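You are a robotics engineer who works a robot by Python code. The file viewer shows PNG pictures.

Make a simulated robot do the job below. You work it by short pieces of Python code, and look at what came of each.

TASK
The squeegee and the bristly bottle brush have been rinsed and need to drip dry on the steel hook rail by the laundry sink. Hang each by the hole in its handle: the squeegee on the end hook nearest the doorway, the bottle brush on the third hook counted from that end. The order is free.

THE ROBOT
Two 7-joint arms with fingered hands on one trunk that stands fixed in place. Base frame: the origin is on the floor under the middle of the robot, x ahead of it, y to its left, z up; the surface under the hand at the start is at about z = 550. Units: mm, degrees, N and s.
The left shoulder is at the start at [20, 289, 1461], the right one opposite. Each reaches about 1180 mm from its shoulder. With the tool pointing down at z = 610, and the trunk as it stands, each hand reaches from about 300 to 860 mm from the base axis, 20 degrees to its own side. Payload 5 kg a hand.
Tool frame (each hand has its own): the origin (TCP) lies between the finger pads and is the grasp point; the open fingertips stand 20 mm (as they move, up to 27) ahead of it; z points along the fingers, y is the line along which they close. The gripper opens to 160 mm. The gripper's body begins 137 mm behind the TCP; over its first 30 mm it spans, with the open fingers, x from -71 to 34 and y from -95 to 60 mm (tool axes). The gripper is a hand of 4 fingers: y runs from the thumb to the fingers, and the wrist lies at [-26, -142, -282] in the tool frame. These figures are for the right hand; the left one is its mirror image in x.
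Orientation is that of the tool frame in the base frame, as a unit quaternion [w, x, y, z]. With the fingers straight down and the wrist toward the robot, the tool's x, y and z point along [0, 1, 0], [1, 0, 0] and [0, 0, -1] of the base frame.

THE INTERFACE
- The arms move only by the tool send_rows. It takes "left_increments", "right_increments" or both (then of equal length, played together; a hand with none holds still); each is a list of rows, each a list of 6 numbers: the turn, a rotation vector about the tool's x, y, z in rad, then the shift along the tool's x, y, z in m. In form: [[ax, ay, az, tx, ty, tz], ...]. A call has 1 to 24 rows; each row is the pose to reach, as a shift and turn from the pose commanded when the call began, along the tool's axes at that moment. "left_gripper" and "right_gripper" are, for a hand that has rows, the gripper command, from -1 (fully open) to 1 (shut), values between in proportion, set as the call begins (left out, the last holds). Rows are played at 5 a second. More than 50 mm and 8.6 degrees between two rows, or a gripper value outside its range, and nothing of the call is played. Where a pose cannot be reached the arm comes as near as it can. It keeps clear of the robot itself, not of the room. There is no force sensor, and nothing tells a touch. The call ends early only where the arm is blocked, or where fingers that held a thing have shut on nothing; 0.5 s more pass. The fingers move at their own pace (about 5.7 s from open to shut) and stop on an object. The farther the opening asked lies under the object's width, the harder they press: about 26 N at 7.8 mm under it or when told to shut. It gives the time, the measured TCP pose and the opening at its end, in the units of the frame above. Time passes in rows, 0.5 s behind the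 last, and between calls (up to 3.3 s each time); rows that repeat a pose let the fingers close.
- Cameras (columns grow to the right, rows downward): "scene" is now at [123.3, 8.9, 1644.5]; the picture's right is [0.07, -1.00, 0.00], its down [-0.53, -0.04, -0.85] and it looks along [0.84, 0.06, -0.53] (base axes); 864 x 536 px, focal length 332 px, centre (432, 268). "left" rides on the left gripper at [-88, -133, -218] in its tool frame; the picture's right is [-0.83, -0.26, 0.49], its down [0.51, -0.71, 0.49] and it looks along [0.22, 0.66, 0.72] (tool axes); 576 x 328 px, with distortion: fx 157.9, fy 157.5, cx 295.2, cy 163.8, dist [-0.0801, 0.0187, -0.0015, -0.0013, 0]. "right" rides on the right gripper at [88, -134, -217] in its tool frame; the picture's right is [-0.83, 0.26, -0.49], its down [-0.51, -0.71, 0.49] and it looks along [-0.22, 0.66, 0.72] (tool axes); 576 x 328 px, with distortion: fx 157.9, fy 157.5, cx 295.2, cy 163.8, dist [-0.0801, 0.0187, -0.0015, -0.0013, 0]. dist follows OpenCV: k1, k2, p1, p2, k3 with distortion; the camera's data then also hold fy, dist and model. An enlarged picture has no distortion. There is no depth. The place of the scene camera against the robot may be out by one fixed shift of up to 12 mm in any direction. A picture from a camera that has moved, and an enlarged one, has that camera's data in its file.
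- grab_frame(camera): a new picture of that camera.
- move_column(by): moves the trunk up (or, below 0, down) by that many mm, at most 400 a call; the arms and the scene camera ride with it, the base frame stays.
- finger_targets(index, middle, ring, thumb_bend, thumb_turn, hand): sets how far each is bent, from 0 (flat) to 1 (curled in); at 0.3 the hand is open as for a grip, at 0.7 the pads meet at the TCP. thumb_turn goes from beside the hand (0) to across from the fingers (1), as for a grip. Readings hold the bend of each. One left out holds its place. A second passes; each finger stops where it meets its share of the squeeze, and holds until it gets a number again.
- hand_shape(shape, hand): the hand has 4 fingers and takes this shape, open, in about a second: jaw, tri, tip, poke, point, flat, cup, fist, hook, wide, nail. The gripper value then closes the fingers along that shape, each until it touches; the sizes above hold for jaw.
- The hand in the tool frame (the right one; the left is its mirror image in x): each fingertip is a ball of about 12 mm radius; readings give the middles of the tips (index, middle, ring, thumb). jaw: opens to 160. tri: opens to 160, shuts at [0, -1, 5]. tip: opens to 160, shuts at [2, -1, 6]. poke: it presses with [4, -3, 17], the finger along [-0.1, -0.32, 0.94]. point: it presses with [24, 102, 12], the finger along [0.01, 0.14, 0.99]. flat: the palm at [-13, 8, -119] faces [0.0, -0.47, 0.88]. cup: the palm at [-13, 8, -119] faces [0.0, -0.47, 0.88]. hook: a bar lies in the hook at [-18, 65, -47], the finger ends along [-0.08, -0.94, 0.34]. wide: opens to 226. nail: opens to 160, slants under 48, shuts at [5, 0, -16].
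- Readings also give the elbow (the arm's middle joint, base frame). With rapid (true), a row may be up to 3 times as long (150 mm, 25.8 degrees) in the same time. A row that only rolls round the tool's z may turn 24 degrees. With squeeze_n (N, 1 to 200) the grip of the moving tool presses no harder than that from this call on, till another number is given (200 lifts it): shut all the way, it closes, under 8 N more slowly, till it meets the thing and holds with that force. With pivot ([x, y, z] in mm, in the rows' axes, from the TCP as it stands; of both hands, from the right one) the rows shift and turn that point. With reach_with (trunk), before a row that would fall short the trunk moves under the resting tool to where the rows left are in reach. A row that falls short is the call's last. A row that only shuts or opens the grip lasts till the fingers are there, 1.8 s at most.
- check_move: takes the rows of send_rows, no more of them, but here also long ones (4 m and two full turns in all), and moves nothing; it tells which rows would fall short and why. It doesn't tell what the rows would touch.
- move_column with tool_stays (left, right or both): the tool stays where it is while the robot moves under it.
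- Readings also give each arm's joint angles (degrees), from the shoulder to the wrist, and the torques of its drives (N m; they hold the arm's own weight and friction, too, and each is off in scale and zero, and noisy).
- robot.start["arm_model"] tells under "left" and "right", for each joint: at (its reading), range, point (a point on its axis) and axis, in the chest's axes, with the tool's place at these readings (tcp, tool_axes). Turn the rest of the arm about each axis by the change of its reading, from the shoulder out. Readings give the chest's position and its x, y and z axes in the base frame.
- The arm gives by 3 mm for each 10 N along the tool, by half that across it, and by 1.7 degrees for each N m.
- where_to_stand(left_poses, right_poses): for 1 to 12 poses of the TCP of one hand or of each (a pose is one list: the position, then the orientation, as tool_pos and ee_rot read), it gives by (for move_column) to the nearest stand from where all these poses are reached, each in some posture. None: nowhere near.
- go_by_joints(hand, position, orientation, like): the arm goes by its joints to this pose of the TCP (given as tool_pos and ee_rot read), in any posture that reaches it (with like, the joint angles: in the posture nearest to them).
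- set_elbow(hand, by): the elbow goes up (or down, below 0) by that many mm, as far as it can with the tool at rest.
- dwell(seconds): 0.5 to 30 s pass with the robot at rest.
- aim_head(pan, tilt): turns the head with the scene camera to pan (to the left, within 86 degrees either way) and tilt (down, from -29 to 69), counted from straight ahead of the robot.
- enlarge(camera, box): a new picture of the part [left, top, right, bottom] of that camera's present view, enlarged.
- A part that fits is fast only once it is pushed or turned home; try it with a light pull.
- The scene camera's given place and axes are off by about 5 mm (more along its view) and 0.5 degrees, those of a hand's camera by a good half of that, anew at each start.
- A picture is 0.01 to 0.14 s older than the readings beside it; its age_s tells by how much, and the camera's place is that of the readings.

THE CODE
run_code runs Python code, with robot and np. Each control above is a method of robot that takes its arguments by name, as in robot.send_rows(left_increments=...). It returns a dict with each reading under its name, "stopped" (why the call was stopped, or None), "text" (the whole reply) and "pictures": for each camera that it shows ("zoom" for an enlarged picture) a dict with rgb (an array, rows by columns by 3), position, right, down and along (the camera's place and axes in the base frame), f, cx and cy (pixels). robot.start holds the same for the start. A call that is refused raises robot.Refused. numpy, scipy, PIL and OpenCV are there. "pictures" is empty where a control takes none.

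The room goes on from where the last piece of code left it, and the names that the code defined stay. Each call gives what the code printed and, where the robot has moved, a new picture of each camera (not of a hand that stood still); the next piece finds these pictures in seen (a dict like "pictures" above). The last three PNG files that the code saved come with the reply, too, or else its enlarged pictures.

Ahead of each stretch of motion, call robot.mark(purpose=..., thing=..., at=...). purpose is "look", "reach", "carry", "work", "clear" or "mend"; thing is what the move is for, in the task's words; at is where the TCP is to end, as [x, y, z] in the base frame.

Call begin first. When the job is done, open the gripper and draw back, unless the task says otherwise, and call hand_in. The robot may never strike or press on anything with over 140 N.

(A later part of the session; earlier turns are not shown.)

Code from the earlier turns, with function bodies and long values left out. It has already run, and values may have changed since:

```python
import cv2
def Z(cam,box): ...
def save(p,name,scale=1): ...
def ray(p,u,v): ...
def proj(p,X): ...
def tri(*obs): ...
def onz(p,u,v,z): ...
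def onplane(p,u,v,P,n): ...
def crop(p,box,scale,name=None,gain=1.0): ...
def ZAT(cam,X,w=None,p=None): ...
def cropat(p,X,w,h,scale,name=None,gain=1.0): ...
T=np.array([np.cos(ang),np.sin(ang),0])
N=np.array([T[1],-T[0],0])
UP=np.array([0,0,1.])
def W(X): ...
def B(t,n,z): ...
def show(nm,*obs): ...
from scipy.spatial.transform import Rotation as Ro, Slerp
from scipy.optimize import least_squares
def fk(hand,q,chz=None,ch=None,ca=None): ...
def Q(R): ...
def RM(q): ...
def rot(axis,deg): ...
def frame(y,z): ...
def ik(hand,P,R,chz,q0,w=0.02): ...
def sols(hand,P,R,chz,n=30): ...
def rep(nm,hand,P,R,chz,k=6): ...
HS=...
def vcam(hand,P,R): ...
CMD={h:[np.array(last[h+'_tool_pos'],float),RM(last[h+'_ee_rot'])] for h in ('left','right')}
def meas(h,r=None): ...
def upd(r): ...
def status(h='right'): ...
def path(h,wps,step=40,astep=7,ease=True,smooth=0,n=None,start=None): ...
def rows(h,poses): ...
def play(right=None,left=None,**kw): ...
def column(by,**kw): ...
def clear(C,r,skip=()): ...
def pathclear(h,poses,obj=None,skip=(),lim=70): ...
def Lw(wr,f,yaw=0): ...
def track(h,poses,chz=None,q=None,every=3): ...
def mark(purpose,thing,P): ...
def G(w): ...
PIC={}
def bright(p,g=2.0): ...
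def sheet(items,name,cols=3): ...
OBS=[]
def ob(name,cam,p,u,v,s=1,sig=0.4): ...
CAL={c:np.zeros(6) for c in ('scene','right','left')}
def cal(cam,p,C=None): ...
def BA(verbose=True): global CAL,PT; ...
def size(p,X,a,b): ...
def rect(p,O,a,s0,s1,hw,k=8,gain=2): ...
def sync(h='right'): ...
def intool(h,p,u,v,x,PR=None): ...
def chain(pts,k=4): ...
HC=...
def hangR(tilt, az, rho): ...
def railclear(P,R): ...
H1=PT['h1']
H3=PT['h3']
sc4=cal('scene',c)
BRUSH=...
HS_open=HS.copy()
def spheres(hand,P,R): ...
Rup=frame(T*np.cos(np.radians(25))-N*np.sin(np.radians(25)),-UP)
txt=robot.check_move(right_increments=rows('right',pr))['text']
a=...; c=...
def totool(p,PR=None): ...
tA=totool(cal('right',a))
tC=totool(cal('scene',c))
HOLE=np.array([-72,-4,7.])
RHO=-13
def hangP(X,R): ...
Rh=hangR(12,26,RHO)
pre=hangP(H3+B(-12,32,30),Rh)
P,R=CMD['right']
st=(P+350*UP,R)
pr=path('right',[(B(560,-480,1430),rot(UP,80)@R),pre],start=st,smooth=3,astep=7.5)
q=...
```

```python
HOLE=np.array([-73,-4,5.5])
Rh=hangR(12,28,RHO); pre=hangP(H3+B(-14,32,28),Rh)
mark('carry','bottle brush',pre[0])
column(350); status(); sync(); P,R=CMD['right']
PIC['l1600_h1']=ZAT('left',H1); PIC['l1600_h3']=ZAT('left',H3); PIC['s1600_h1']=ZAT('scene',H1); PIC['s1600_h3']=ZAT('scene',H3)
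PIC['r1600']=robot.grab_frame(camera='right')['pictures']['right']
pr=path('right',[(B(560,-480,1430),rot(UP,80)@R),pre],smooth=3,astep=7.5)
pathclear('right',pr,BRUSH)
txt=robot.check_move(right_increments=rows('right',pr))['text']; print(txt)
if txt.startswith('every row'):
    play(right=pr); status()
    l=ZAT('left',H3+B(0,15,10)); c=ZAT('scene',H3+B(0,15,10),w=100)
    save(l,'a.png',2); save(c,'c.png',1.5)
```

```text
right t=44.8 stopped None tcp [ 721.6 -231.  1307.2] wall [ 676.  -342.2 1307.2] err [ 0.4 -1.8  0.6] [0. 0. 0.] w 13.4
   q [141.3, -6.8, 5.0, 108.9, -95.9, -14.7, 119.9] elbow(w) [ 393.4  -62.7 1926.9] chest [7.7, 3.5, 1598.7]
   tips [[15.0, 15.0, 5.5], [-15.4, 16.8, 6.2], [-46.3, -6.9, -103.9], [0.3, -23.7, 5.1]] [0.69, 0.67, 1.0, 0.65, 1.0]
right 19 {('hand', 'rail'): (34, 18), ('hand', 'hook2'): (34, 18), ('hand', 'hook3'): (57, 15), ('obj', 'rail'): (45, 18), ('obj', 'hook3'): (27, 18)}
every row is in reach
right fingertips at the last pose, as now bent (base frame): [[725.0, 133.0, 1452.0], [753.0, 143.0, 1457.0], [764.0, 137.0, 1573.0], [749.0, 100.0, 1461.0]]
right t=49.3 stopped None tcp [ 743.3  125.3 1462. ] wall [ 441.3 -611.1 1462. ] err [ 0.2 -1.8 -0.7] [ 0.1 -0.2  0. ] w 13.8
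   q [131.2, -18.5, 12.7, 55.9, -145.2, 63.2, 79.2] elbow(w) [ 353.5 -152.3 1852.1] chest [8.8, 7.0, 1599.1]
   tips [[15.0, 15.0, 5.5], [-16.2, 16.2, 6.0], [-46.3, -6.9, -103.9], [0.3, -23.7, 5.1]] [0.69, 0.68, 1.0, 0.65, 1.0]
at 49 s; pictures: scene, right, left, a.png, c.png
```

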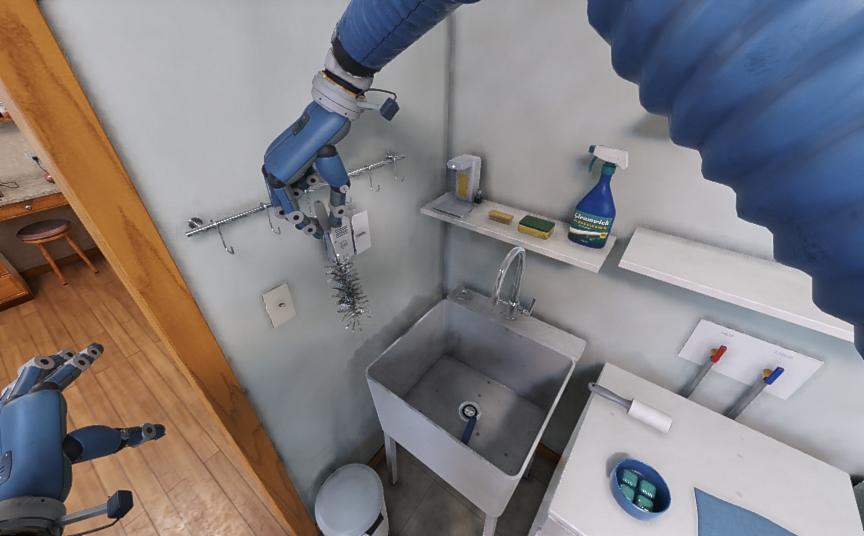

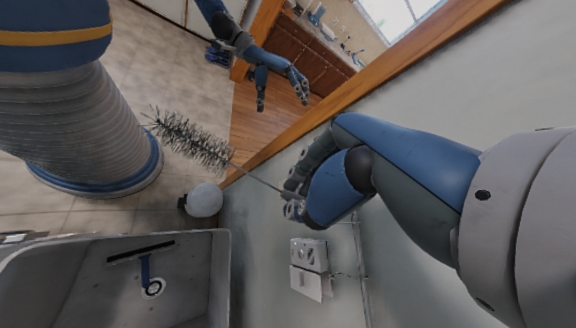

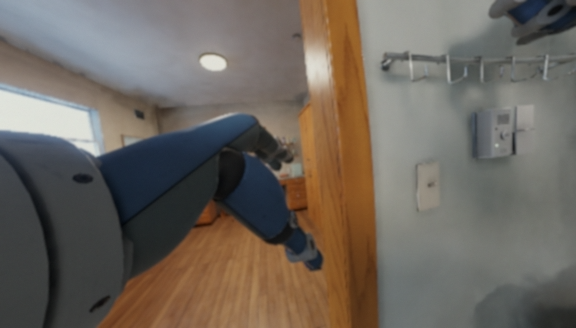

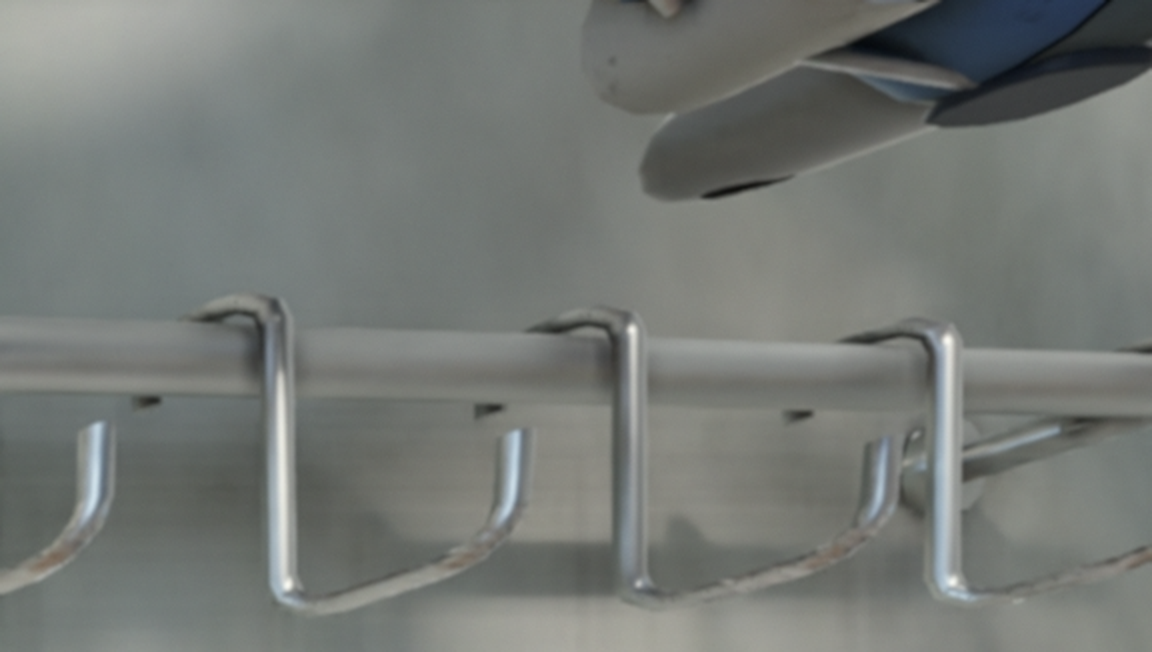

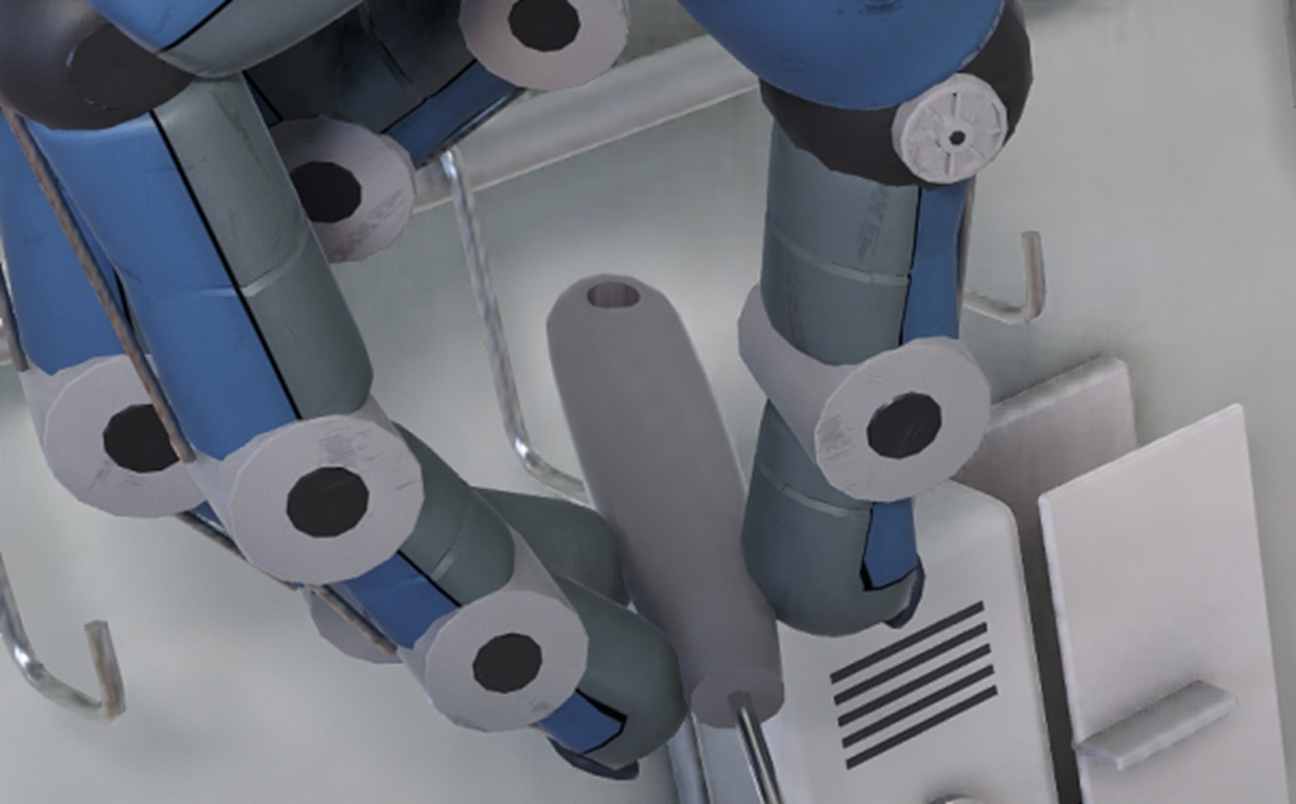

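```python
PIC['l_pre']=l; PIC['s_pre']=c; PRpre=meas('right')
H2=PT['h2']; H4=PT['h4']
l1=ZAT('left',H1); s1=ZAT('scene',H1,w=100); r4=ZAT('right',H4+50*T); l5=ZAT('left',H4+150*T)
shE=sheet([cropat(l1,H1,50,50,8,gain=1.5),cropat(l,H2,50,50,8,gain=1.5),cropat(l,H3,50,50,8,gain=1.5),cropat(l,H4,50,50,8,gain=1.5),cropat(s1,H1,50,50,8),cropat(c,H2,50,50,8),cropat(c,H4,50,50,8),cropat(PIC['s1600_h3'],H3,50,50,8),cropat(PIC['l1600_h3'],H3,50,50,8,gain=1.5)],'a.png')
save(bright(r4,1.6),'b.png',2)
shF=sheet([crop(l,(305,40,425,120),5,gain=1.6),crop(c,(350,160,470,240),5)],'c.png',2)
print(proj(cal('right',r4),[H4,PT['h5'],PT['h6']])*2)
```

```text
[[ 520.9   85.6]
 [ 612.   833. ]
 [ 729.  1788.4]]
at 49 s; pictures: a.png, b.png, c.png
```

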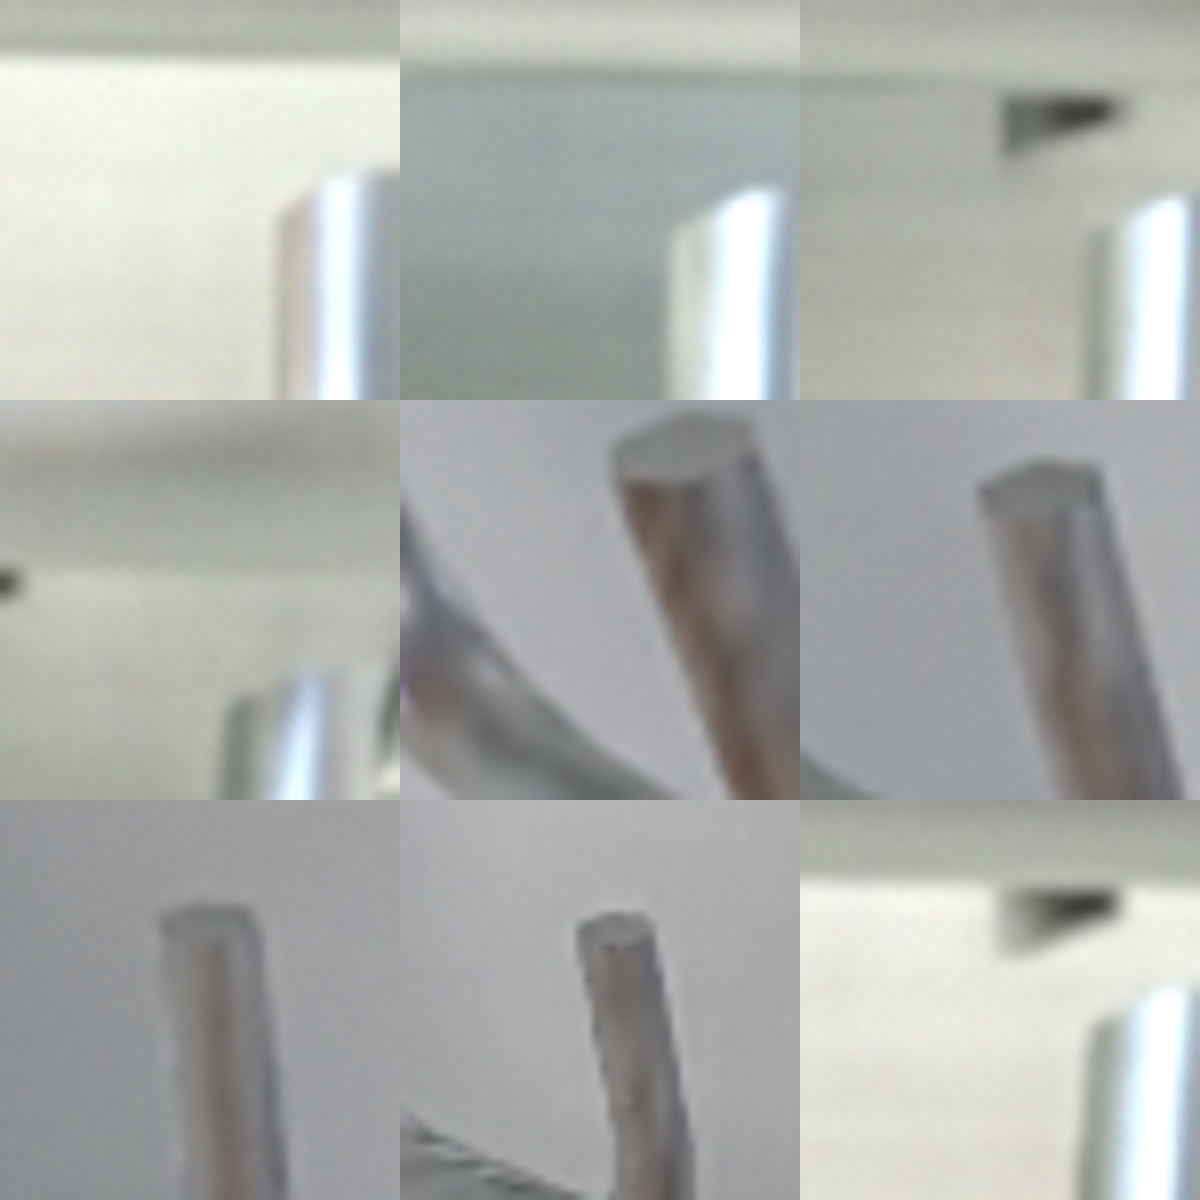

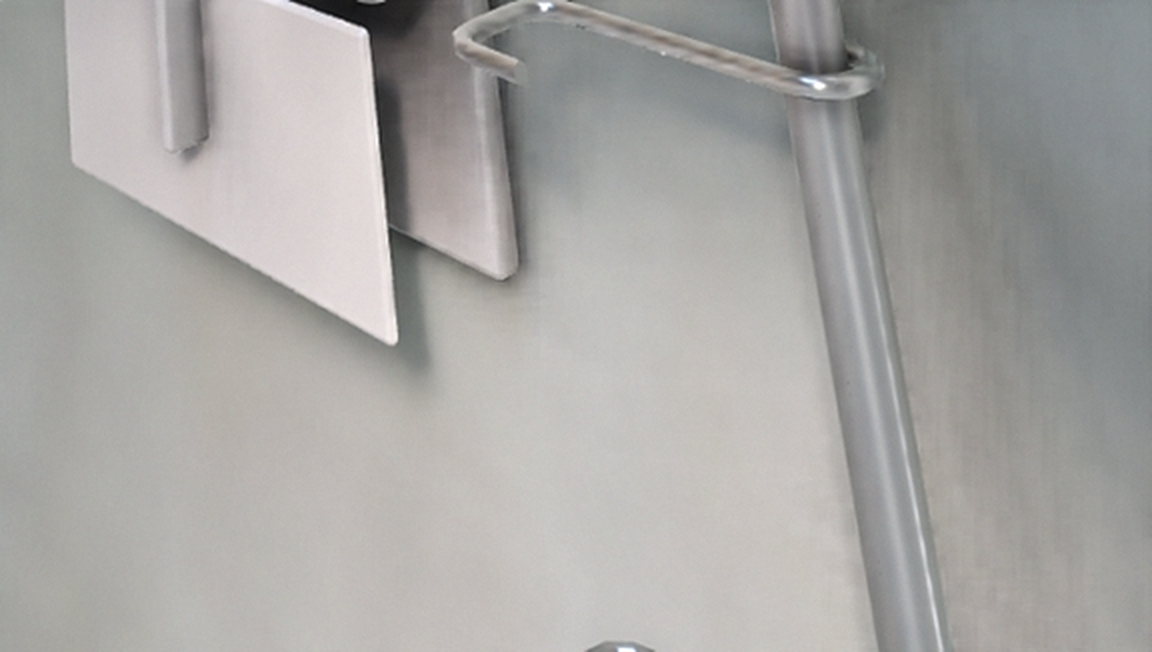

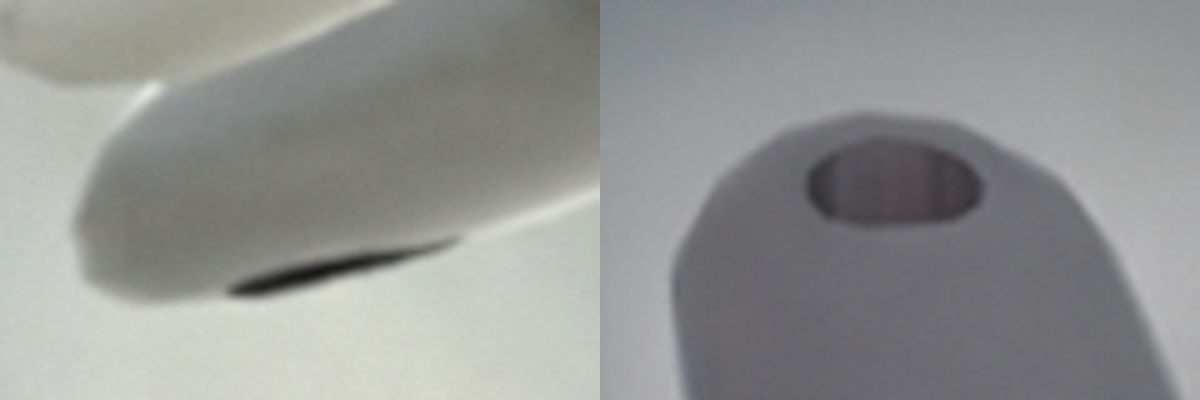

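```python
for p,cm,nm,uv in zip(shE,['left2']*4+['scene']*4+['left2'],['h1','h2','h3','h4','h1','h2','h4','h3','h3'],[(360,196),(742,208),(1160,213),(290,684),(684,447),(1041,487),(209,920),(616,930),(1160,1005)]): ob(nm,cm,p,*uv)
ob('h4','right',r4,523,72,2)
CAL['left2']=np.zeros(6)
def BA(verbose=True):
    global CAL,PT
    cams=[k for k in CAL if k!='shift']; nc=6*len(cams)+3
    names=sorted({o[0] for o in OBS}); X0=[tri(*[(o[2],o[3],o[4]) for o in OBS if o[0]==n])[0] for n in names]
    pri=np.r_[np.concatenate([[4,4,6,.4,.4,.4] if k=='scene' else [2,2,3,.3,.3,.3] for k in cams]),5,5,5]
    def un(x):
        C={k:x[6*i:6*i+6] for i,k in enumerate(cams)}; C['shift']=x[nc-3:nc]
        return C,dict(zip(names,x[nc:].reshape(-1,3)))
    def f(x):
        C,P=un(x); r=[]
        for n,c,p,u,v,s in OBS:
            q=cal(c,p,C); o,d=ray(q,u,v); e=P[n]-o; r.append((e-d*(e@d))/s)
        return np.r_[np.concatenate(r),x[:nc]/pri]
    s=least_squares(f,np.r_[np.zeros(nc),np.ravel(X0)],loss='soft_l1',f_scale=2)
    CAL,PT=un(s.x)
    if verbose:
        with np.printoptions(precision=2): print(CAL)
        for n in names: print(n,W(PT[n]),[o[1][0]+'%.1f'%(np.linalg.norm(s.fun[3*i:3*i+3])*o[5]) for i,o in enumerate(OBS) if o[0]==n])
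BA(); H1=PT['h1']; H3=PT['h3']
tS=totool(cal('scene',c)); tS2=totool(cal('scene',shF[1])); tL=totool(cal('left2',shF[0]))
top,e=tri((tS2,895,185),(tC,927/1.5,416/1.5)); print('top',top,e)
nk,e=tri((tS,738/1.5,699/1.5),(tC,377/1.5,385/1.5),(tA,711/2,394/2)); print('neck',nk,e)
en,e=tri((tL,78,250),(tC,989/1.5,447/1.5)); print('end',en,e)
for x in (-74,-72,-70): print('bot',onplane(tL,342,267,[x,0,0],np.array([1.,0,0])))
s5=ZAT('scene',PRpre[0]+PRpre[1]@np.array([75,0,7]),w=100); save(s5,'a.png',1.5)
r5=ZAT('right',PRpre[0]+PRpre[1]@np.array([60,0,5]),w=160); save(bright(r5,1.5),'b.png',2)
for uv in [(517,431),(514,480),(509,515),(495,538),(470,555),(430,573),(370,594),(320,606),(295,601),(283,580),(279,400)]:
    print(uv,W(onplane(cal('left2',l),uv[0]/2,uv[1]/2,H3,T)-H3))
```

```text
{'scene': array([-0.74,  0.87, -1.04,  0.03,  0.01, -0.07]), 'right': array([-0.71,  1.41,  0.43, -0.04, -0.1 , -0.24]), 'left': array([-0.01,  0.12,  0.52, -0.35,  0.1 , -0.41]), 'left2': array([-3.39, -0.16,  1.76, -0.  , -0.03, -0.18]), 'shift': array([-6.84, -0.57, -1.19])}
brtop [ 851.1 -283.2  564.3] ['r0.5', 'r0.8', 'r0.3', 's0.1', 's0.2', 'l0.2']
h1 [ 292.2 -702.8 1442.7] ['s0.1', 's0.2', 's0.2', 'l0.3', 's0.2']
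h2 [ 392.4 -702.8 1442.9] ['l0.1', 's0.3', 'l0.1', 's0.3']
h3 [ 492.5 -702.4 1442.7] ['s0.1', 's0.2', 's0.1', 'r0.1', 'l0.1', 's0.1', 'l0.2']
h4 [ 592.1 -701.9 1442.8] ['s0.5', 'l0.9', 'l0.2', 's0.2', 'r0.3']
h5 [ 691.9 -700.5 1443.3] ['s0.3', 'l0.8', 'r0.7']
h6 [ 793.5 -701.8 1442.2] ['s0.3', 'l1.2', 'r1.4']
neck [ 856.8 -381.9  568.9] ['s0.3', 'l0.6', 'r0.7', 's0.9', 'r0.3', 'r0.1']
spot1 [ 947.9 -399.3  548.9] ['s0.2', 'l0.7', 'r0.2', 's0.1', 'r0.3']
spot2 [ 721.5 -323.5  549.2] ['s0.1', 'l0.1', 'r0.1', 'r0.2', 'r0.1']
spot3 [ 781.2 -553.6  549.7] ['s0.2', 'l0.6', 'r0.7', 's0.1']
spot4 [ 896.5 -323.   548.7] ['s0.1', 'l0.4', 'r0.4', 's0.1', 'r0.4', 'r0.1']
spot5 [ 924.6 -436.7  549.8] ['s0.2', 'l0.7', 'r0.3', 's0.2', 'r0.3']
sqbot [ 756.8 -364.   551.2] ['r0.2', 'r0.7', 'r0.6']
sqtop [ 756.2 -363.5  572. ] ['r0.4', 'r0.2', 'r1.0', 'r0.1', 's0.2', 's0.1']
test [ 572.9 -731.5 1301.8] ['s0.2', 'l0.5', 'r0.2']
top [-73.2  -4.4  -1.7] [0. 0.]
neck [25.2 -1.2  8.2] [0.1 0.2 0.2]
end [-85.5  -1.3   5.4] [0.4 0.4]
bot [-74.   -3.8  12.3]
bot [-72.   -2.2  12.5]
bot [-70.   -0.5  12.6]
(517, 431) [-0.   0.3  0.3]
(514, 480) [ 0.  -0.1 -8. ]
(509, 515) [  0.   -0.8 -13.7]
(495, 538) [ -0.   -2.4 -16.9]
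(470, 555) [  0.   -5.3 -18.4]
(430, 573) [  0.  -10.  -19.2]
(370, 594) [  0.  -17.3 -19.3]
(320, 606) [  0.  -23.6 -18.4]
(295, 601) [ -0.  -26.9 -15.8]
(283, 580) [ -0.  -28.4 -11.1]
(279, 400) [  0.  -28.3  23. ]
at 49 s; pictures: a.png, b.png
```

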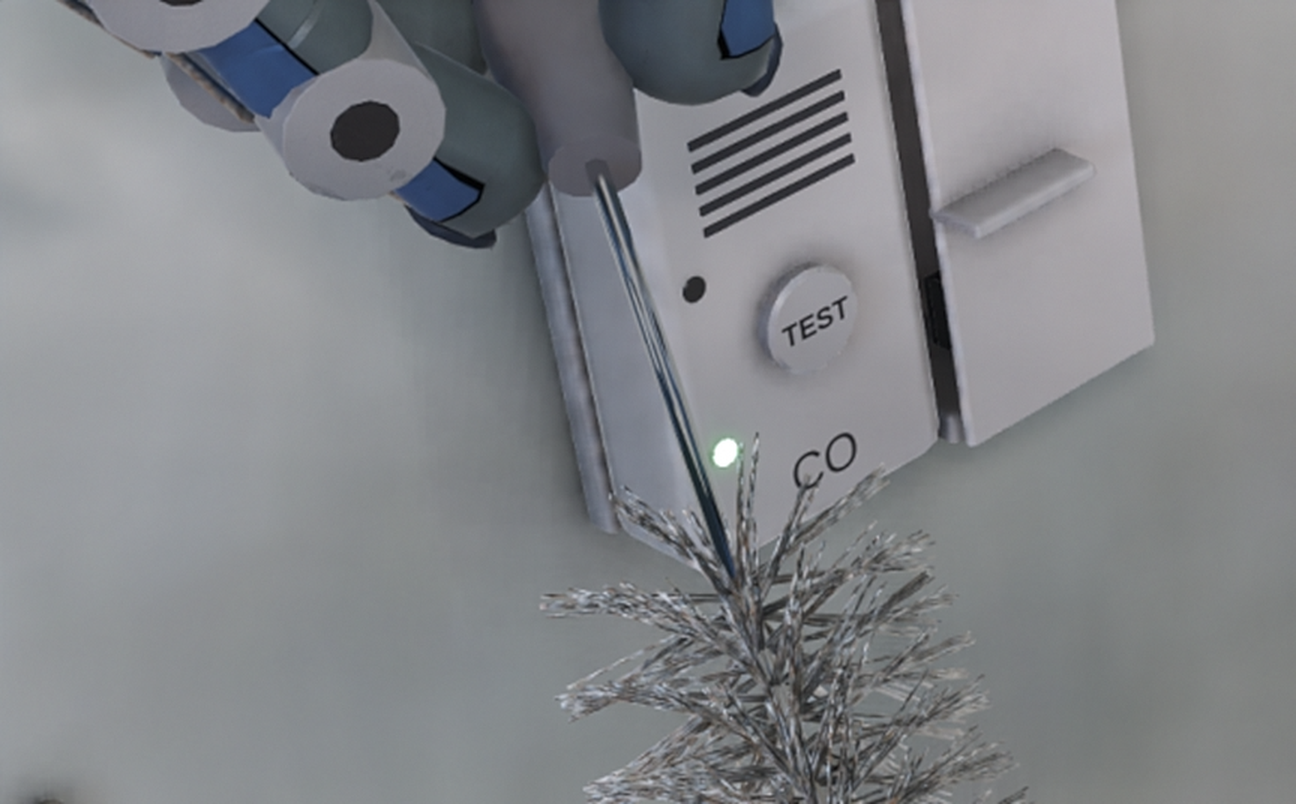

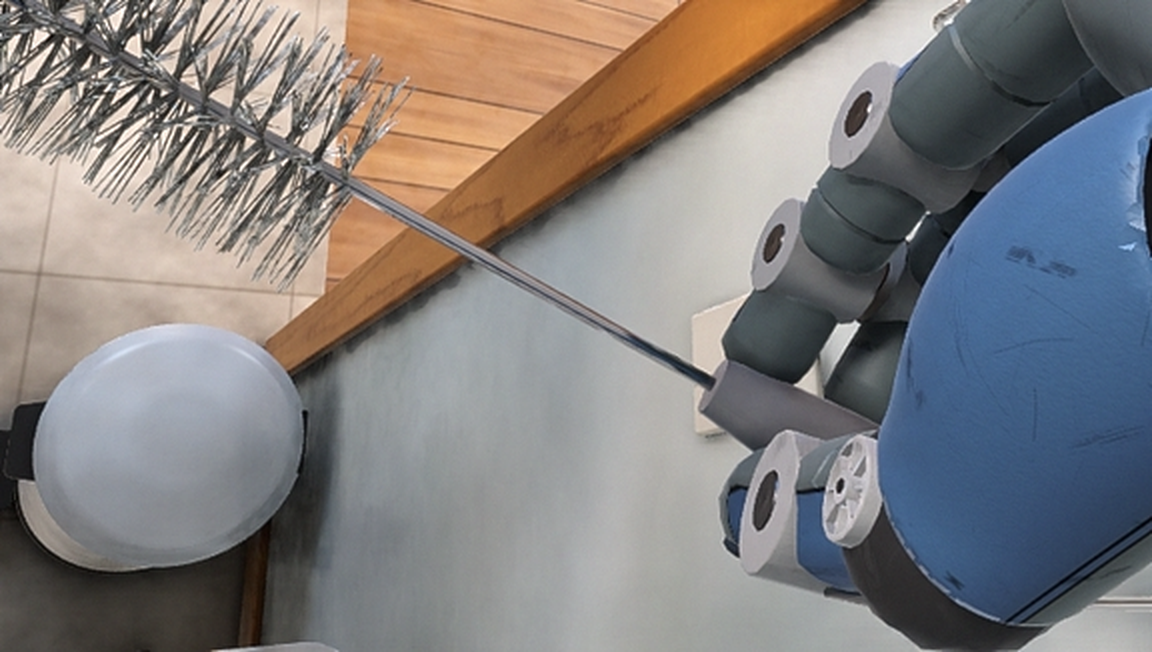

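```python
from scipy.spatial import ConvexHull
def loft(prof,k,s0):
    th=np.linspace(0,2*np.pi,48,endpoint=False)
    return np.concatenate([np.stack([np.full(48,s-s0),a*np.cos(th),k*a*np.sin(th)],1) for s,a in prof])
def rim(prof,k,s0,r,sgn):
    th=np.linspace(0,2*np.pi,120,endpoint=False); x=r*np.cos(th); y=r*np.sin(th); pf=np.array(prof)
    a=np.interp(x+s0,pf[:,0],pf[:,1]); return np.stack([x,y,sgn*k*np.sqrt(a*a-y*y)],1)
profB=[(0,2.5),(2,6.5),(5,9.3),(10,10.8),(20,11.3),(45,11.8),(70,11.1),(85,10.1),(100,8.5),(111,7.0)]
MB=dict(body=loft(profB,0.77,12.3),top=rim(profB,.77,12.3,4.1,-1),bot=rim(profB,.77,12.3,4.1,1),neck=loft(profB[-1:],.77,12.3))
def facing(p,X):
    d=X-p['position']; L=np.linalg.norm(d); d/=L; r=np.cross(d,UP); r/=np.linalg.norm(r)
    return dict(position=p['position'],along=d,right=r,down=np.cross(d,r),f=L,cx=0,cy=0)
def sil_res(p,pts,uvs,X):
    v=facing(p,X); h=ConvexHull(proj(v,pts)); q=np.atleast_2d(proj(v,[ray(p,*uv)[0]+500*ray(p,*uv)[1] for uv in uvs]))
    return (q@h.equations[:,:2].T+h.equations[:,2]).max(1)
def view(p,X,w=80,h=60,k=8,gain=1.):
    v=facing(p,X); v['f']*=k; v['cx']=w*k/2; v['cy']=h*k/2
    uu,vv=np.meshgrid(np.arange(int(w*k))+.5-v['cx'],np.arange(int(h*k))+.5-v['cy'])
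    Pw=X+(uu[...,None]*v['right']+vv[...,None]*v['down'])/k
    uv=proj(p,Pw.reshape(-1,3)).reshape(*uu.shape,2).astype(np.float32)-0.5
    v['rgb']=cv2.remap(bright(p,gain),uv[...,0],uv[...,1],cv2.INTER_CUBIC); return v
HOOK=np.array([[0.3,0],[-0.1,-8],[-0.8,-13.7],[-2.4,-16.9],[-5.3,-18.6],[-10,-19.3],[-17.3,-19.3],[-23.6,-18.4],[-26.9,-15.8],[-28.4,-11.1],[-28.3,38]])
def hook3d(H): return H+HOOK[:,:1]*N+HOOK[:,1:]*UP
def overlay(v,M,X,Rm,H=None):
    im=v['rgb'].copy()
    if M:
      for k in M:
        uv=proj(v,X+M[k]@Rm.T)
        if k=='body': uv=uv[ConvexHull(uv).vertices]
        cv2.polylines(im,[np.round((uv-.5)*16).astype(np.int32)],True,{'top':(255,255,0),'bot':(0,255,255)}.get(k,(0,255,0)),1,cv2.LINE_AA,4)
    if H is not None: cv2.polylines(im,[np.round((proj(v,hook3d(H))-.5)*16).astype(np.int32)],False,(255,0,0),1,cv2.LINE_AA,4)
    return dict(v,rgb=im)
def fitpose(M,items,X0,R0,extra=None):
    def f(x):
        X=X0+x[:3]; Rm=R0@Ro.from_rotvec(np.radians(x[3:])).as_matrix()
        r=[sil_res(p,X+M[k]@Rm.T,uvs,X0)/0.25 for p,k,uvs in items]+[x[:3]/5,x[3:]/np.array([15,3,3])]
        if extra: r.append(extra(X,Rm))
        return np.concatenate(r)
    s=least_squares(f,np.zeros(6),loss='soft_l1',diff_step=None); print('fit',s.x,'rms',np.sqrt(np.mean(s.fun**2)).round(2))
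    return X0+s.x[:3],R0@Ro.from_rotvec(np.radians(s.x[3:])).as_matrix()
P,R=meas('right'); cS=cal('scene',c); cL=cal('left2',l); cS2=cal('scene',shF[1]); cL2=cal('left2',shF[0])
D=lambda L,s:[(u/s,v/s) for u,v in L]
items=[(cS2,'body',[(672,280),(690,395),(1065,185),(1175,395),(865,112)]),(cS,'body',D([(560,400),(590,503),(705,365),(735,460),(748,510)],1.5)),(cS,'neck',D([(692,697),(783,690),(735,727),(745,668),(705,722),(775,672)],1.5)),(cS2,'top',[(808,185),(984,188),(895,138),(895,227)]),
 (cL2,'body',[(75,230),(83,277),(130,302),(190,303),(110,140),(163,93),(520,217),(595,190)]),(cL2,'bot',[(226,293),(462,240),(330,259),(310,283)]),(cL,'body',D([(860,152),(920,129)],2))]
Xo,Ro_=fitpose(MB,items,P+R@np.array([-73,-2.5,5.8]),R@rot([0,1,0],-1.4)@rot([1,0,0],-13))
HOLE=R.T@(Xo-P); RO=R.T@Ro_; print(HOLE,np.degrees(Ro.from_matrix(RO).as_rotvec()),'rel',W(Xo-H3),W(-Ro_[:,2]*100))
sheet([overlay(view(cS,Xo-20*UP,70,90),MB,Xo,Ro_,H3),overlay(view(cL,Xo-25*UP,90,90,gain=1.4),MB,Xo,Ro_,H3)],'a.png',2);
```

```text
fit [-2.3 -0.9  0.7  1.9  0.5  1.2] rms 1.41
[-70.7  -2.9   4.6] [-11.1  -0.8   1. ] rel [-14.7  31.2  28.3] [-4.  20.7 97.8]
at 49 s; pictures: a.png
```

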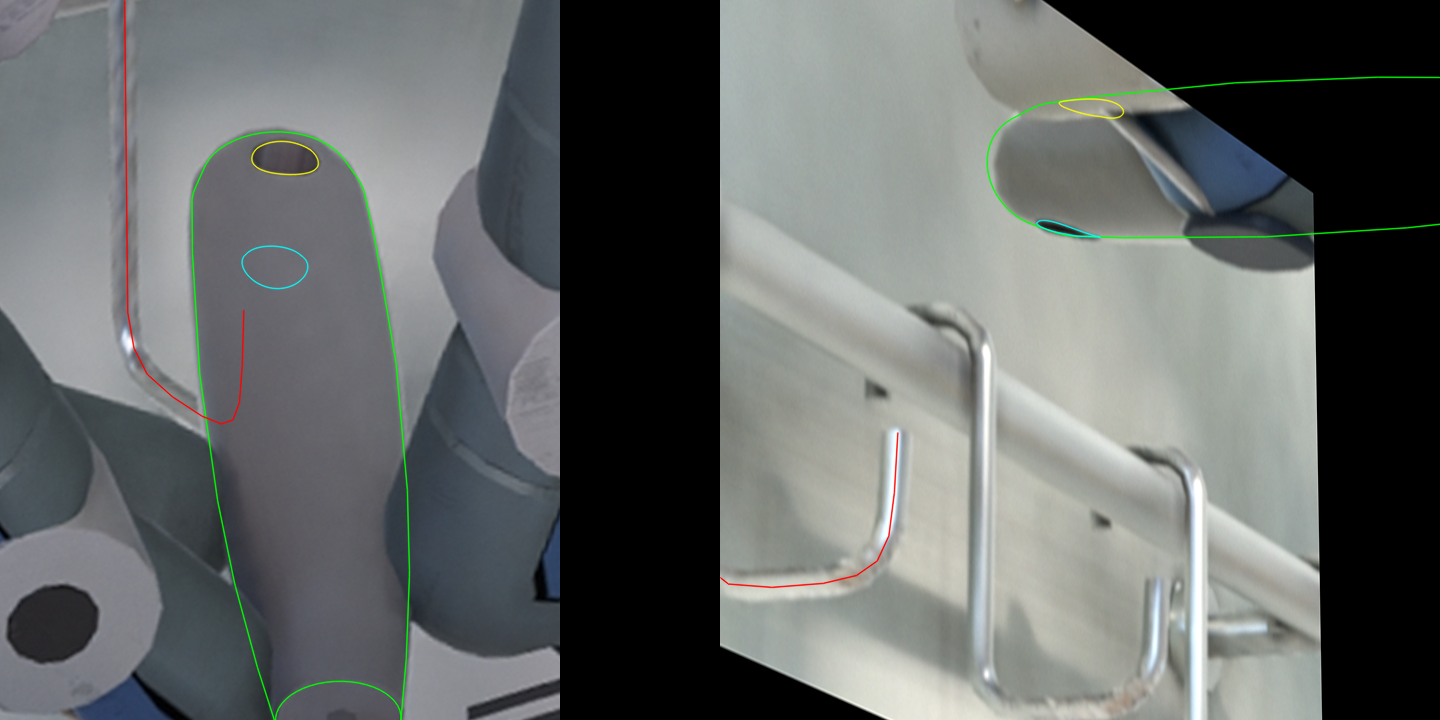

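```python
HOOK=np.array([[0.2,0],[-0.2,-8],[-0.7,-13.5],[-1.4,-16],[-3.0,-18],[-5.5,-19.3],[-10,-19.8],[-17.3,-19.8],[-23.6,-18.9],[-26.9,-16.2],[-28.4,-11.1],[-28.3,38]])
def dens(Pl,ds=0.25):
    s=np.r_[0,np.cumsum(np.linalg.norm(np.diff(Pl,axis=0),axis=1))]; u=np.arange(0,s[-1],ds)
    return np.stack([np.interp(u,s,Pl[:,k]) for k in range(Pl.shape[1])],1)
HK=dens(HOOK)
def section(prof,k,s0,r):
    pf=np.array(prof); A=lambda s:k*np.interp(s,pf[:,0],pf[:,1])
    sb=np.linspace(0,s0-r,6); st=np.array([s0+r,s0+40])
    return [np.r_[np.stack([s-s0,A(s)],1),np.stack([s-s0,-A(s)],1)[::-1]] for s in (sb,st)]
def sdpoly(Pt,poly):
    a=poly;b=np.roll(poly,-1,0);e=b-a;w=Pt[:,None]-a[None]
    t=np.clip((w*e).sum(2)/(e*e).sum(1),0,1); d=np.linalg.norm(w-t[...,None]*e,axis=2).min(1)
    cr=e[None,:,0]*w[...,1]-e[None,:,1]*w[...,0]; ins=(cr<=0).all(1)|(cr>=0).all(1)
    return np.where(ins,-d,d)
def clr(sec,cn,cz,phi,rw=1.7):
    f=np.radians(phi); ex=np.array([np.cos(f),-np.sin(f)]); ez=np.array([np.sin(f),np.cos(f)])
    d=HK-[cn,cz]; L=np.stack([d@ex,d@ez],1)
    if np.linalg.norm(L,axis=1).min()>4.6: return -9
    return min(sdpoly(L,p).min() for p in sec)-rw
def cspace(sec,phis):
    for phi in phis:
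        g=[(clr(sec,n_,z_,phi),n_,z_) for n_ in np.arange(-20,4,0.5) for z_ in np.arange(-24,2,0.5)]
        g=np.array(g); out=''
        f=np.radians(phi)
        for lo,hi in ((0,6),(6,10),(10,13),(13,16),(16,19),(19,22),(22,26),(26,36)):
            s=np.array([np.argmin(np.linalg.norm(HK-x[1:],axis=1))*0.25 for x in g]) if lo==0 else s
            m=g[(s>=lo)&(s<hi)]; b=m[np.argmax(m[:,0])]
            out+=' | %5.1f (%5.1f,%5.1f)'%tuple(b) if b[0]>-1.6 else ' | '+' '*19
        print(phi,out)
secB=section(profB,.77,12.3,4.1); cspace(secB,[10,20,30,35,40,45,50,60,70,80])
```

```text
10  |   1.9 (  1.0,  1.5) |   1.7 ( -0.5, -8.5) |   0.7 ( -1.5,-10.0) |  -1.5 ( -4.5,-12.5) |                     |                     |                     |                    
20  |   1.2 (  2.0,  1.5) |   0.6 ( -1.0, -9.5) |   0.6 ( -1.5,-11.0) |  -0.9 ( -3.5,-13.0) |                     |                     |                     |                    
30  |   0.7 (  3.0,  1.5) |  -0.9 (  0.5, -6.0) |  -0.1 ( -2.0,-12.5) |  -0.0 ( -2.5,-13.0) |  -1.2 ( -4.5,-14.5) |                     |                     |                    
35  |   0.4 (  3.5,  1.5) |  -1.4 ( -1.5, -9.5) |  -0.5 ( -2.5,-12.5) |  -0.1 ( -3.0,-14.0) |  -1.0 ( -4.5,-14.5) |  -1.5 ( -5.5,-15.5) |                     |                    
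40  |  -0.3 (  3.5,  0.0) |                     |  -1.1 ( -2.5,-12.0) |  -0.2 ( -3.5,-14.5) |  -0.3 ( -4.0,-15.0) |  -1.1 ( -5.5,-15.5) |                     |                    
45  |  -1.0 (  3.5, -1.0) |                     |  -1.5 ( -3.0,-12.5) |  -0.8 ( -4.0,-14.5) |  -0.4 ( -4.5,-15.5) |  -0.6 ( -5.0,-16.0) |  -1.1 ( -6.5,-16.5) |                    
50  |                     |                     |                     |  -1.2 ( -4.0,-14.5) |  -0.8 ( -4.5,-15.5) |  -0.3 ( -5.5,-16.5) |  -0.8 ( -6.5,-17.0) |                    
60  |                     |                     |                     |                     |                     |  -0.8 ( -6.0,-16.5) |  -0.0 ( -7.0,-17.5) |  -1.0 (-10.0,-18.5)
70  |                     |                     |                     |                     |                     |  -1.5 ( -6.5,-15.5) |   0.5 ( -9.0,-18.5) |   0.1 (-10.0,-18.5)
80  |                     |                     |                     |                     |                     |                     |   0.3 (-10.0,-18.0) |   1.2 (-11.0,-19.0)
at 49 s; pictures: none, as the robot has not moved
```

```python
def objpose(H,t,n,z,tilt,az):
    R=hangR(tilt,az,0)@RO.T; return (H+B(t,n,z)-R@HOLE,R)
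def look(H,M,name='a.png',off=(0,0,0),k=9,w=72,h=76):
    global cS,cL,vS,vL,Xo,Ro_
    P,R=meas('right'); Xo=P+R@HOLE; Ro_=R@RO; C=H+B(*off)
    cL=cal('left2',ZAT('left',C,w=130)); cS=cal('scene',ZAT('scene',C,w=110))
    vS=view(cS,C,w,h,k,1.1); vL=view(cL,C,w,h,k,1.4)
    print('hole by hand',W(Xo-H),'axis',W(-Ro_[:,2]*100))
    sh=sheet([vS,vL,overlay(vS,M,Xo,Ro_,H),overlay(vL,M,Xo,Ro_,H)],name,2); vS,vL=sh[:2]
tg=objpose(H3,0,2.0,14,12,26); sync(); mark('carry','bottle brush',tg[0])
pr=path('right',[objpose(H3,-2,6,20,12,26),tg],step=10,smooth=0.5); pathclear('right',pr)
txt=robot.check_move(right_increments=rows('right',pr))['text']; print(txt)
if txt.startswith('every row'):
    play(right=pr); status(); look(H3,MB)
```

```text
right 6 {('hand', 'wall'): (54, 5), ('hand', 'rail'): (7, 5), ('hand', 'hook2'): (10, 5), ('hand', 'hook3'): (47, 5)}
every row is in reach
right fingertips at the last pose, as now bent (base frame): [[756.0, 139.0, 1439.0], [784.0, 151.0, 1444.0], [798.0, 143.0, 1560.0], [782.0, 107.0, 1447.0]]
right t=51.6 stopped None tcp [ 773.9  130.  1448.8] wall [ 459.8 -636.  1448.8] err [0.5 2.4 0.1] [0.3 0.  0.4] w 13.8
   q [122.4, -18.8, 10.4, 41.8, -146.3, 70.6, 79.9] elbow(w) [ 378.7 -177.  1799.3] chest [9.2, 6.8, 1599.1]
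   tips [[15.0, 15.0, 5.5], [-16.2, 16.2, 6.0], [-46.3, -6.9, -103.9], [0.3, -23.7, 5.1]] [0.69, 0.68, 1.0, 0.65, 1.0]
hole by hand [ 1.   4.6 14.2] axis [-0.5 20.6 97.8]
at 52 s; pictures: scene, right, a.png
```

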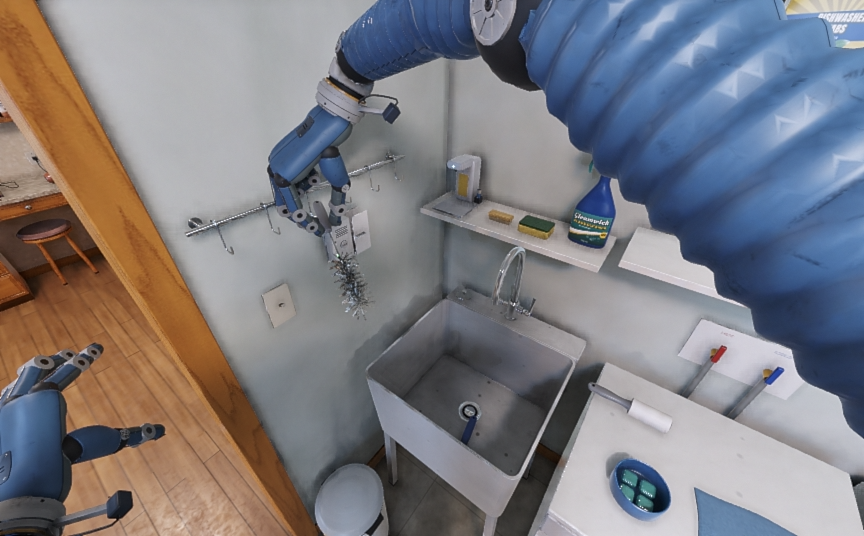

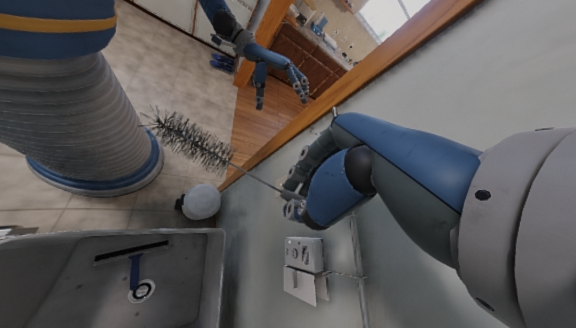

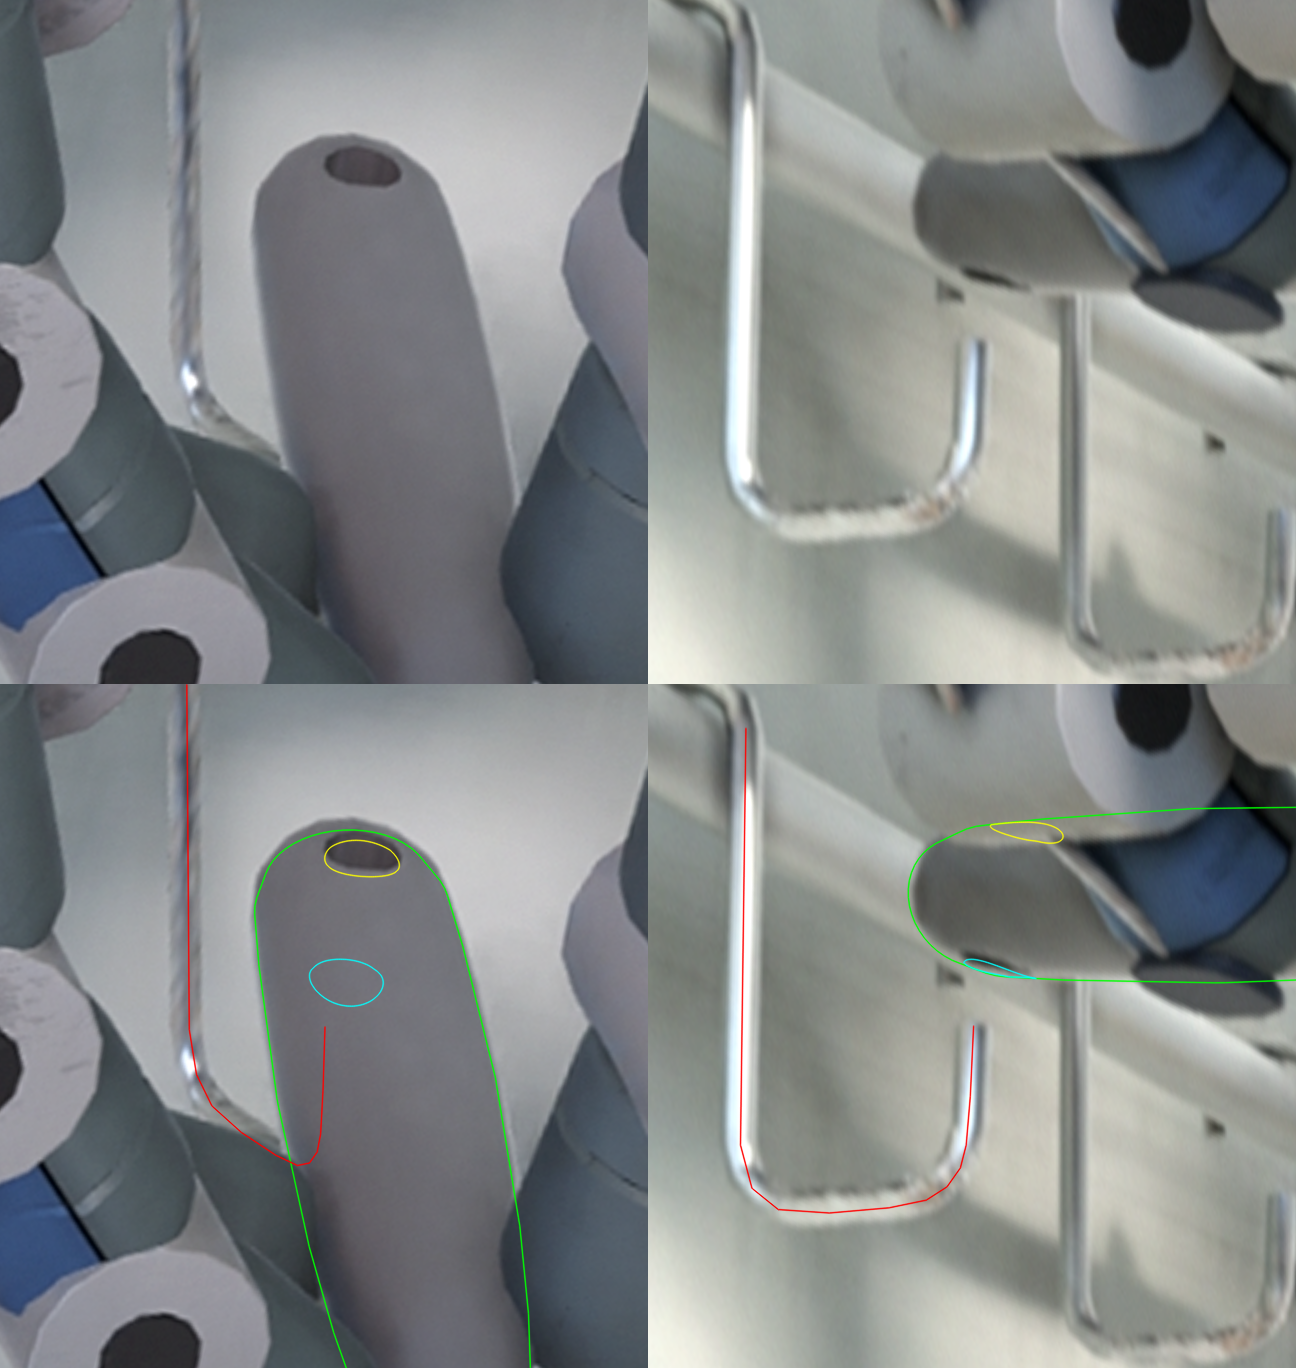

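```python
sp=cal('scene',PIC['s_pre'])
for nm,uv,x in [('i PIP',(328,501),29),('i PIP edge',(232,515),29),('i DIP',(507,662),28),('i DIP edge',(427,672),28),('m PIP',(140,438),-2),('m PIP edge',(45,440),-2),('m DIP edge',(312,605),-3),('m DIP bot',(380,662),-3),('r PIP',(325,191),-32),('r DIP',(545,22),-33),('th IP',(904,423),14),('th MP',(955,135),19),('i MCP',(120,65),25)]:
    print(nm,intool('right',sp,uv[0]/1.5,uv[1]/1.5,x,PRpre))
```

```text
i PIP [ 29.   42.9 -50.2]
i PIP edge [ 29.   55.5 -52.3]
i DIP [ 28.   28.6 -13.3]
i DIP edge [ 28.   39.7 -15.8]
m PIP [ -2.   65.8 -47.6]
m PIP edge [ -2.   77.7 -51.6]
m DIP edge [ -3.   53.5 -10.2]
m DIP bot [-3.  47.7  3.7]
r PIP [-32.   30.3 -60.1]
r DIP [-33.   -7.9 -77.3]
th IP [ 14.  -38.1 -24.5]
th MP [ 19.  -56.5 -74.1]
i MCP [  25.    45.4 -120.9]
at 52 s; pictures: none, as the robot has not moved
```

```python
HC=np.concatenate([chain([[15,15,6,12],[15,29,-13,15],[14,43,-50,17],[11,46,-121,20]]),chain([[-16,16,6,12],[-16,42,-8,15],[-17,66,-48,17],[-18,50,-125,20]]),
  chain([[-46,-7,-104,12],[-46,-8,-77,15],[-47,31,-60,17],[-55,46,-120,22]]),chain([[0,-24,5,12],[0,-38,-24,17],[0,-56,-74,22],[0,-45,-130,28]]),
  [[-18,-30,-165,55],[-26,-100,-228,52],[88,-134,-217,25],[-26,-142,-282,50]]])
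def azof(phi,a0): return a0*min(1,max(0,(80-phi)/68))
TH=[(1.7,9.5,12),(1,1.5,12),(-0.6,-8.5,13),(-1.3,-10.5,20),(-2.4,-13,30),(-3.7,-14.8,40),(-5.5,-16.4,50),(-7.2,-17.6,60),(-9,-18.5,70),(-11.5,-19.2,80),(-14,-20.5,87)]
for n_,z_,phi in TH:
    P,R=objpose(H3,0,n_,z_,phi,azof(phi,26)); cl=clear(*spheres('right',P,R)); print(phi,{k:round(v) for k,v in cl.items() if v<45})
tg=objpose(H3,0,1.8,9.2,12,26); sync()
play(right=path('right',[tg],n=3)); status(); look(H3,MB)
```

```text
12 {'rail': 26, 'hook2': 21, 'hook3': 44}
12 {'rail': 23, 'hook2': 17, 'hook3': 44}
13 {'rail': 21, 'hook2': 11, 'hook3': 42}
20 {'rail': 30, 'hook2': 15, 'hook3': 41}
30 {'rail': 41, 'hook2': 21, 'hook3': 40}
40 {'hook2': 26, 'hook3': 40}
50 {'hook2': 29, 'hook3': 41}
60 {'hook2': 33, 'hook3': 42}
70 {'co': 43, 'hook2': 38, 'hook3': 44}
80 {'co': 28, 'hook2': 44}
87 {'co': 20}
right t=52.6 stopped None tcp [ 776.5  131.6 1444.5] wall [ 460.5 -638.9 1444.5] err [ 1.2 -0.4  0.6] [-0.1 -0.1 -0.2] w 13.8
   q [121.6, -18.8, 10.3, 41.2, -146.2, 70.8, 79.4] elbow(w) [ 380.6 -179.4 1792. ] chest [9.1, 6.9, 1599.1]
   tips [[15.0, 15.0, 5.5], [-16.2, 16.2, 6.0], [-46.3, -6.9, -103.9], [0.3, -23.7, 5.1]] [0.69, 0.68, 1.0, 0.65, 1.0]
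hole by hand [1.1 1.3 9.9] axis [ 0.2 20.9 97.8]
at 53 s; pictures: scene, right, a.png
```

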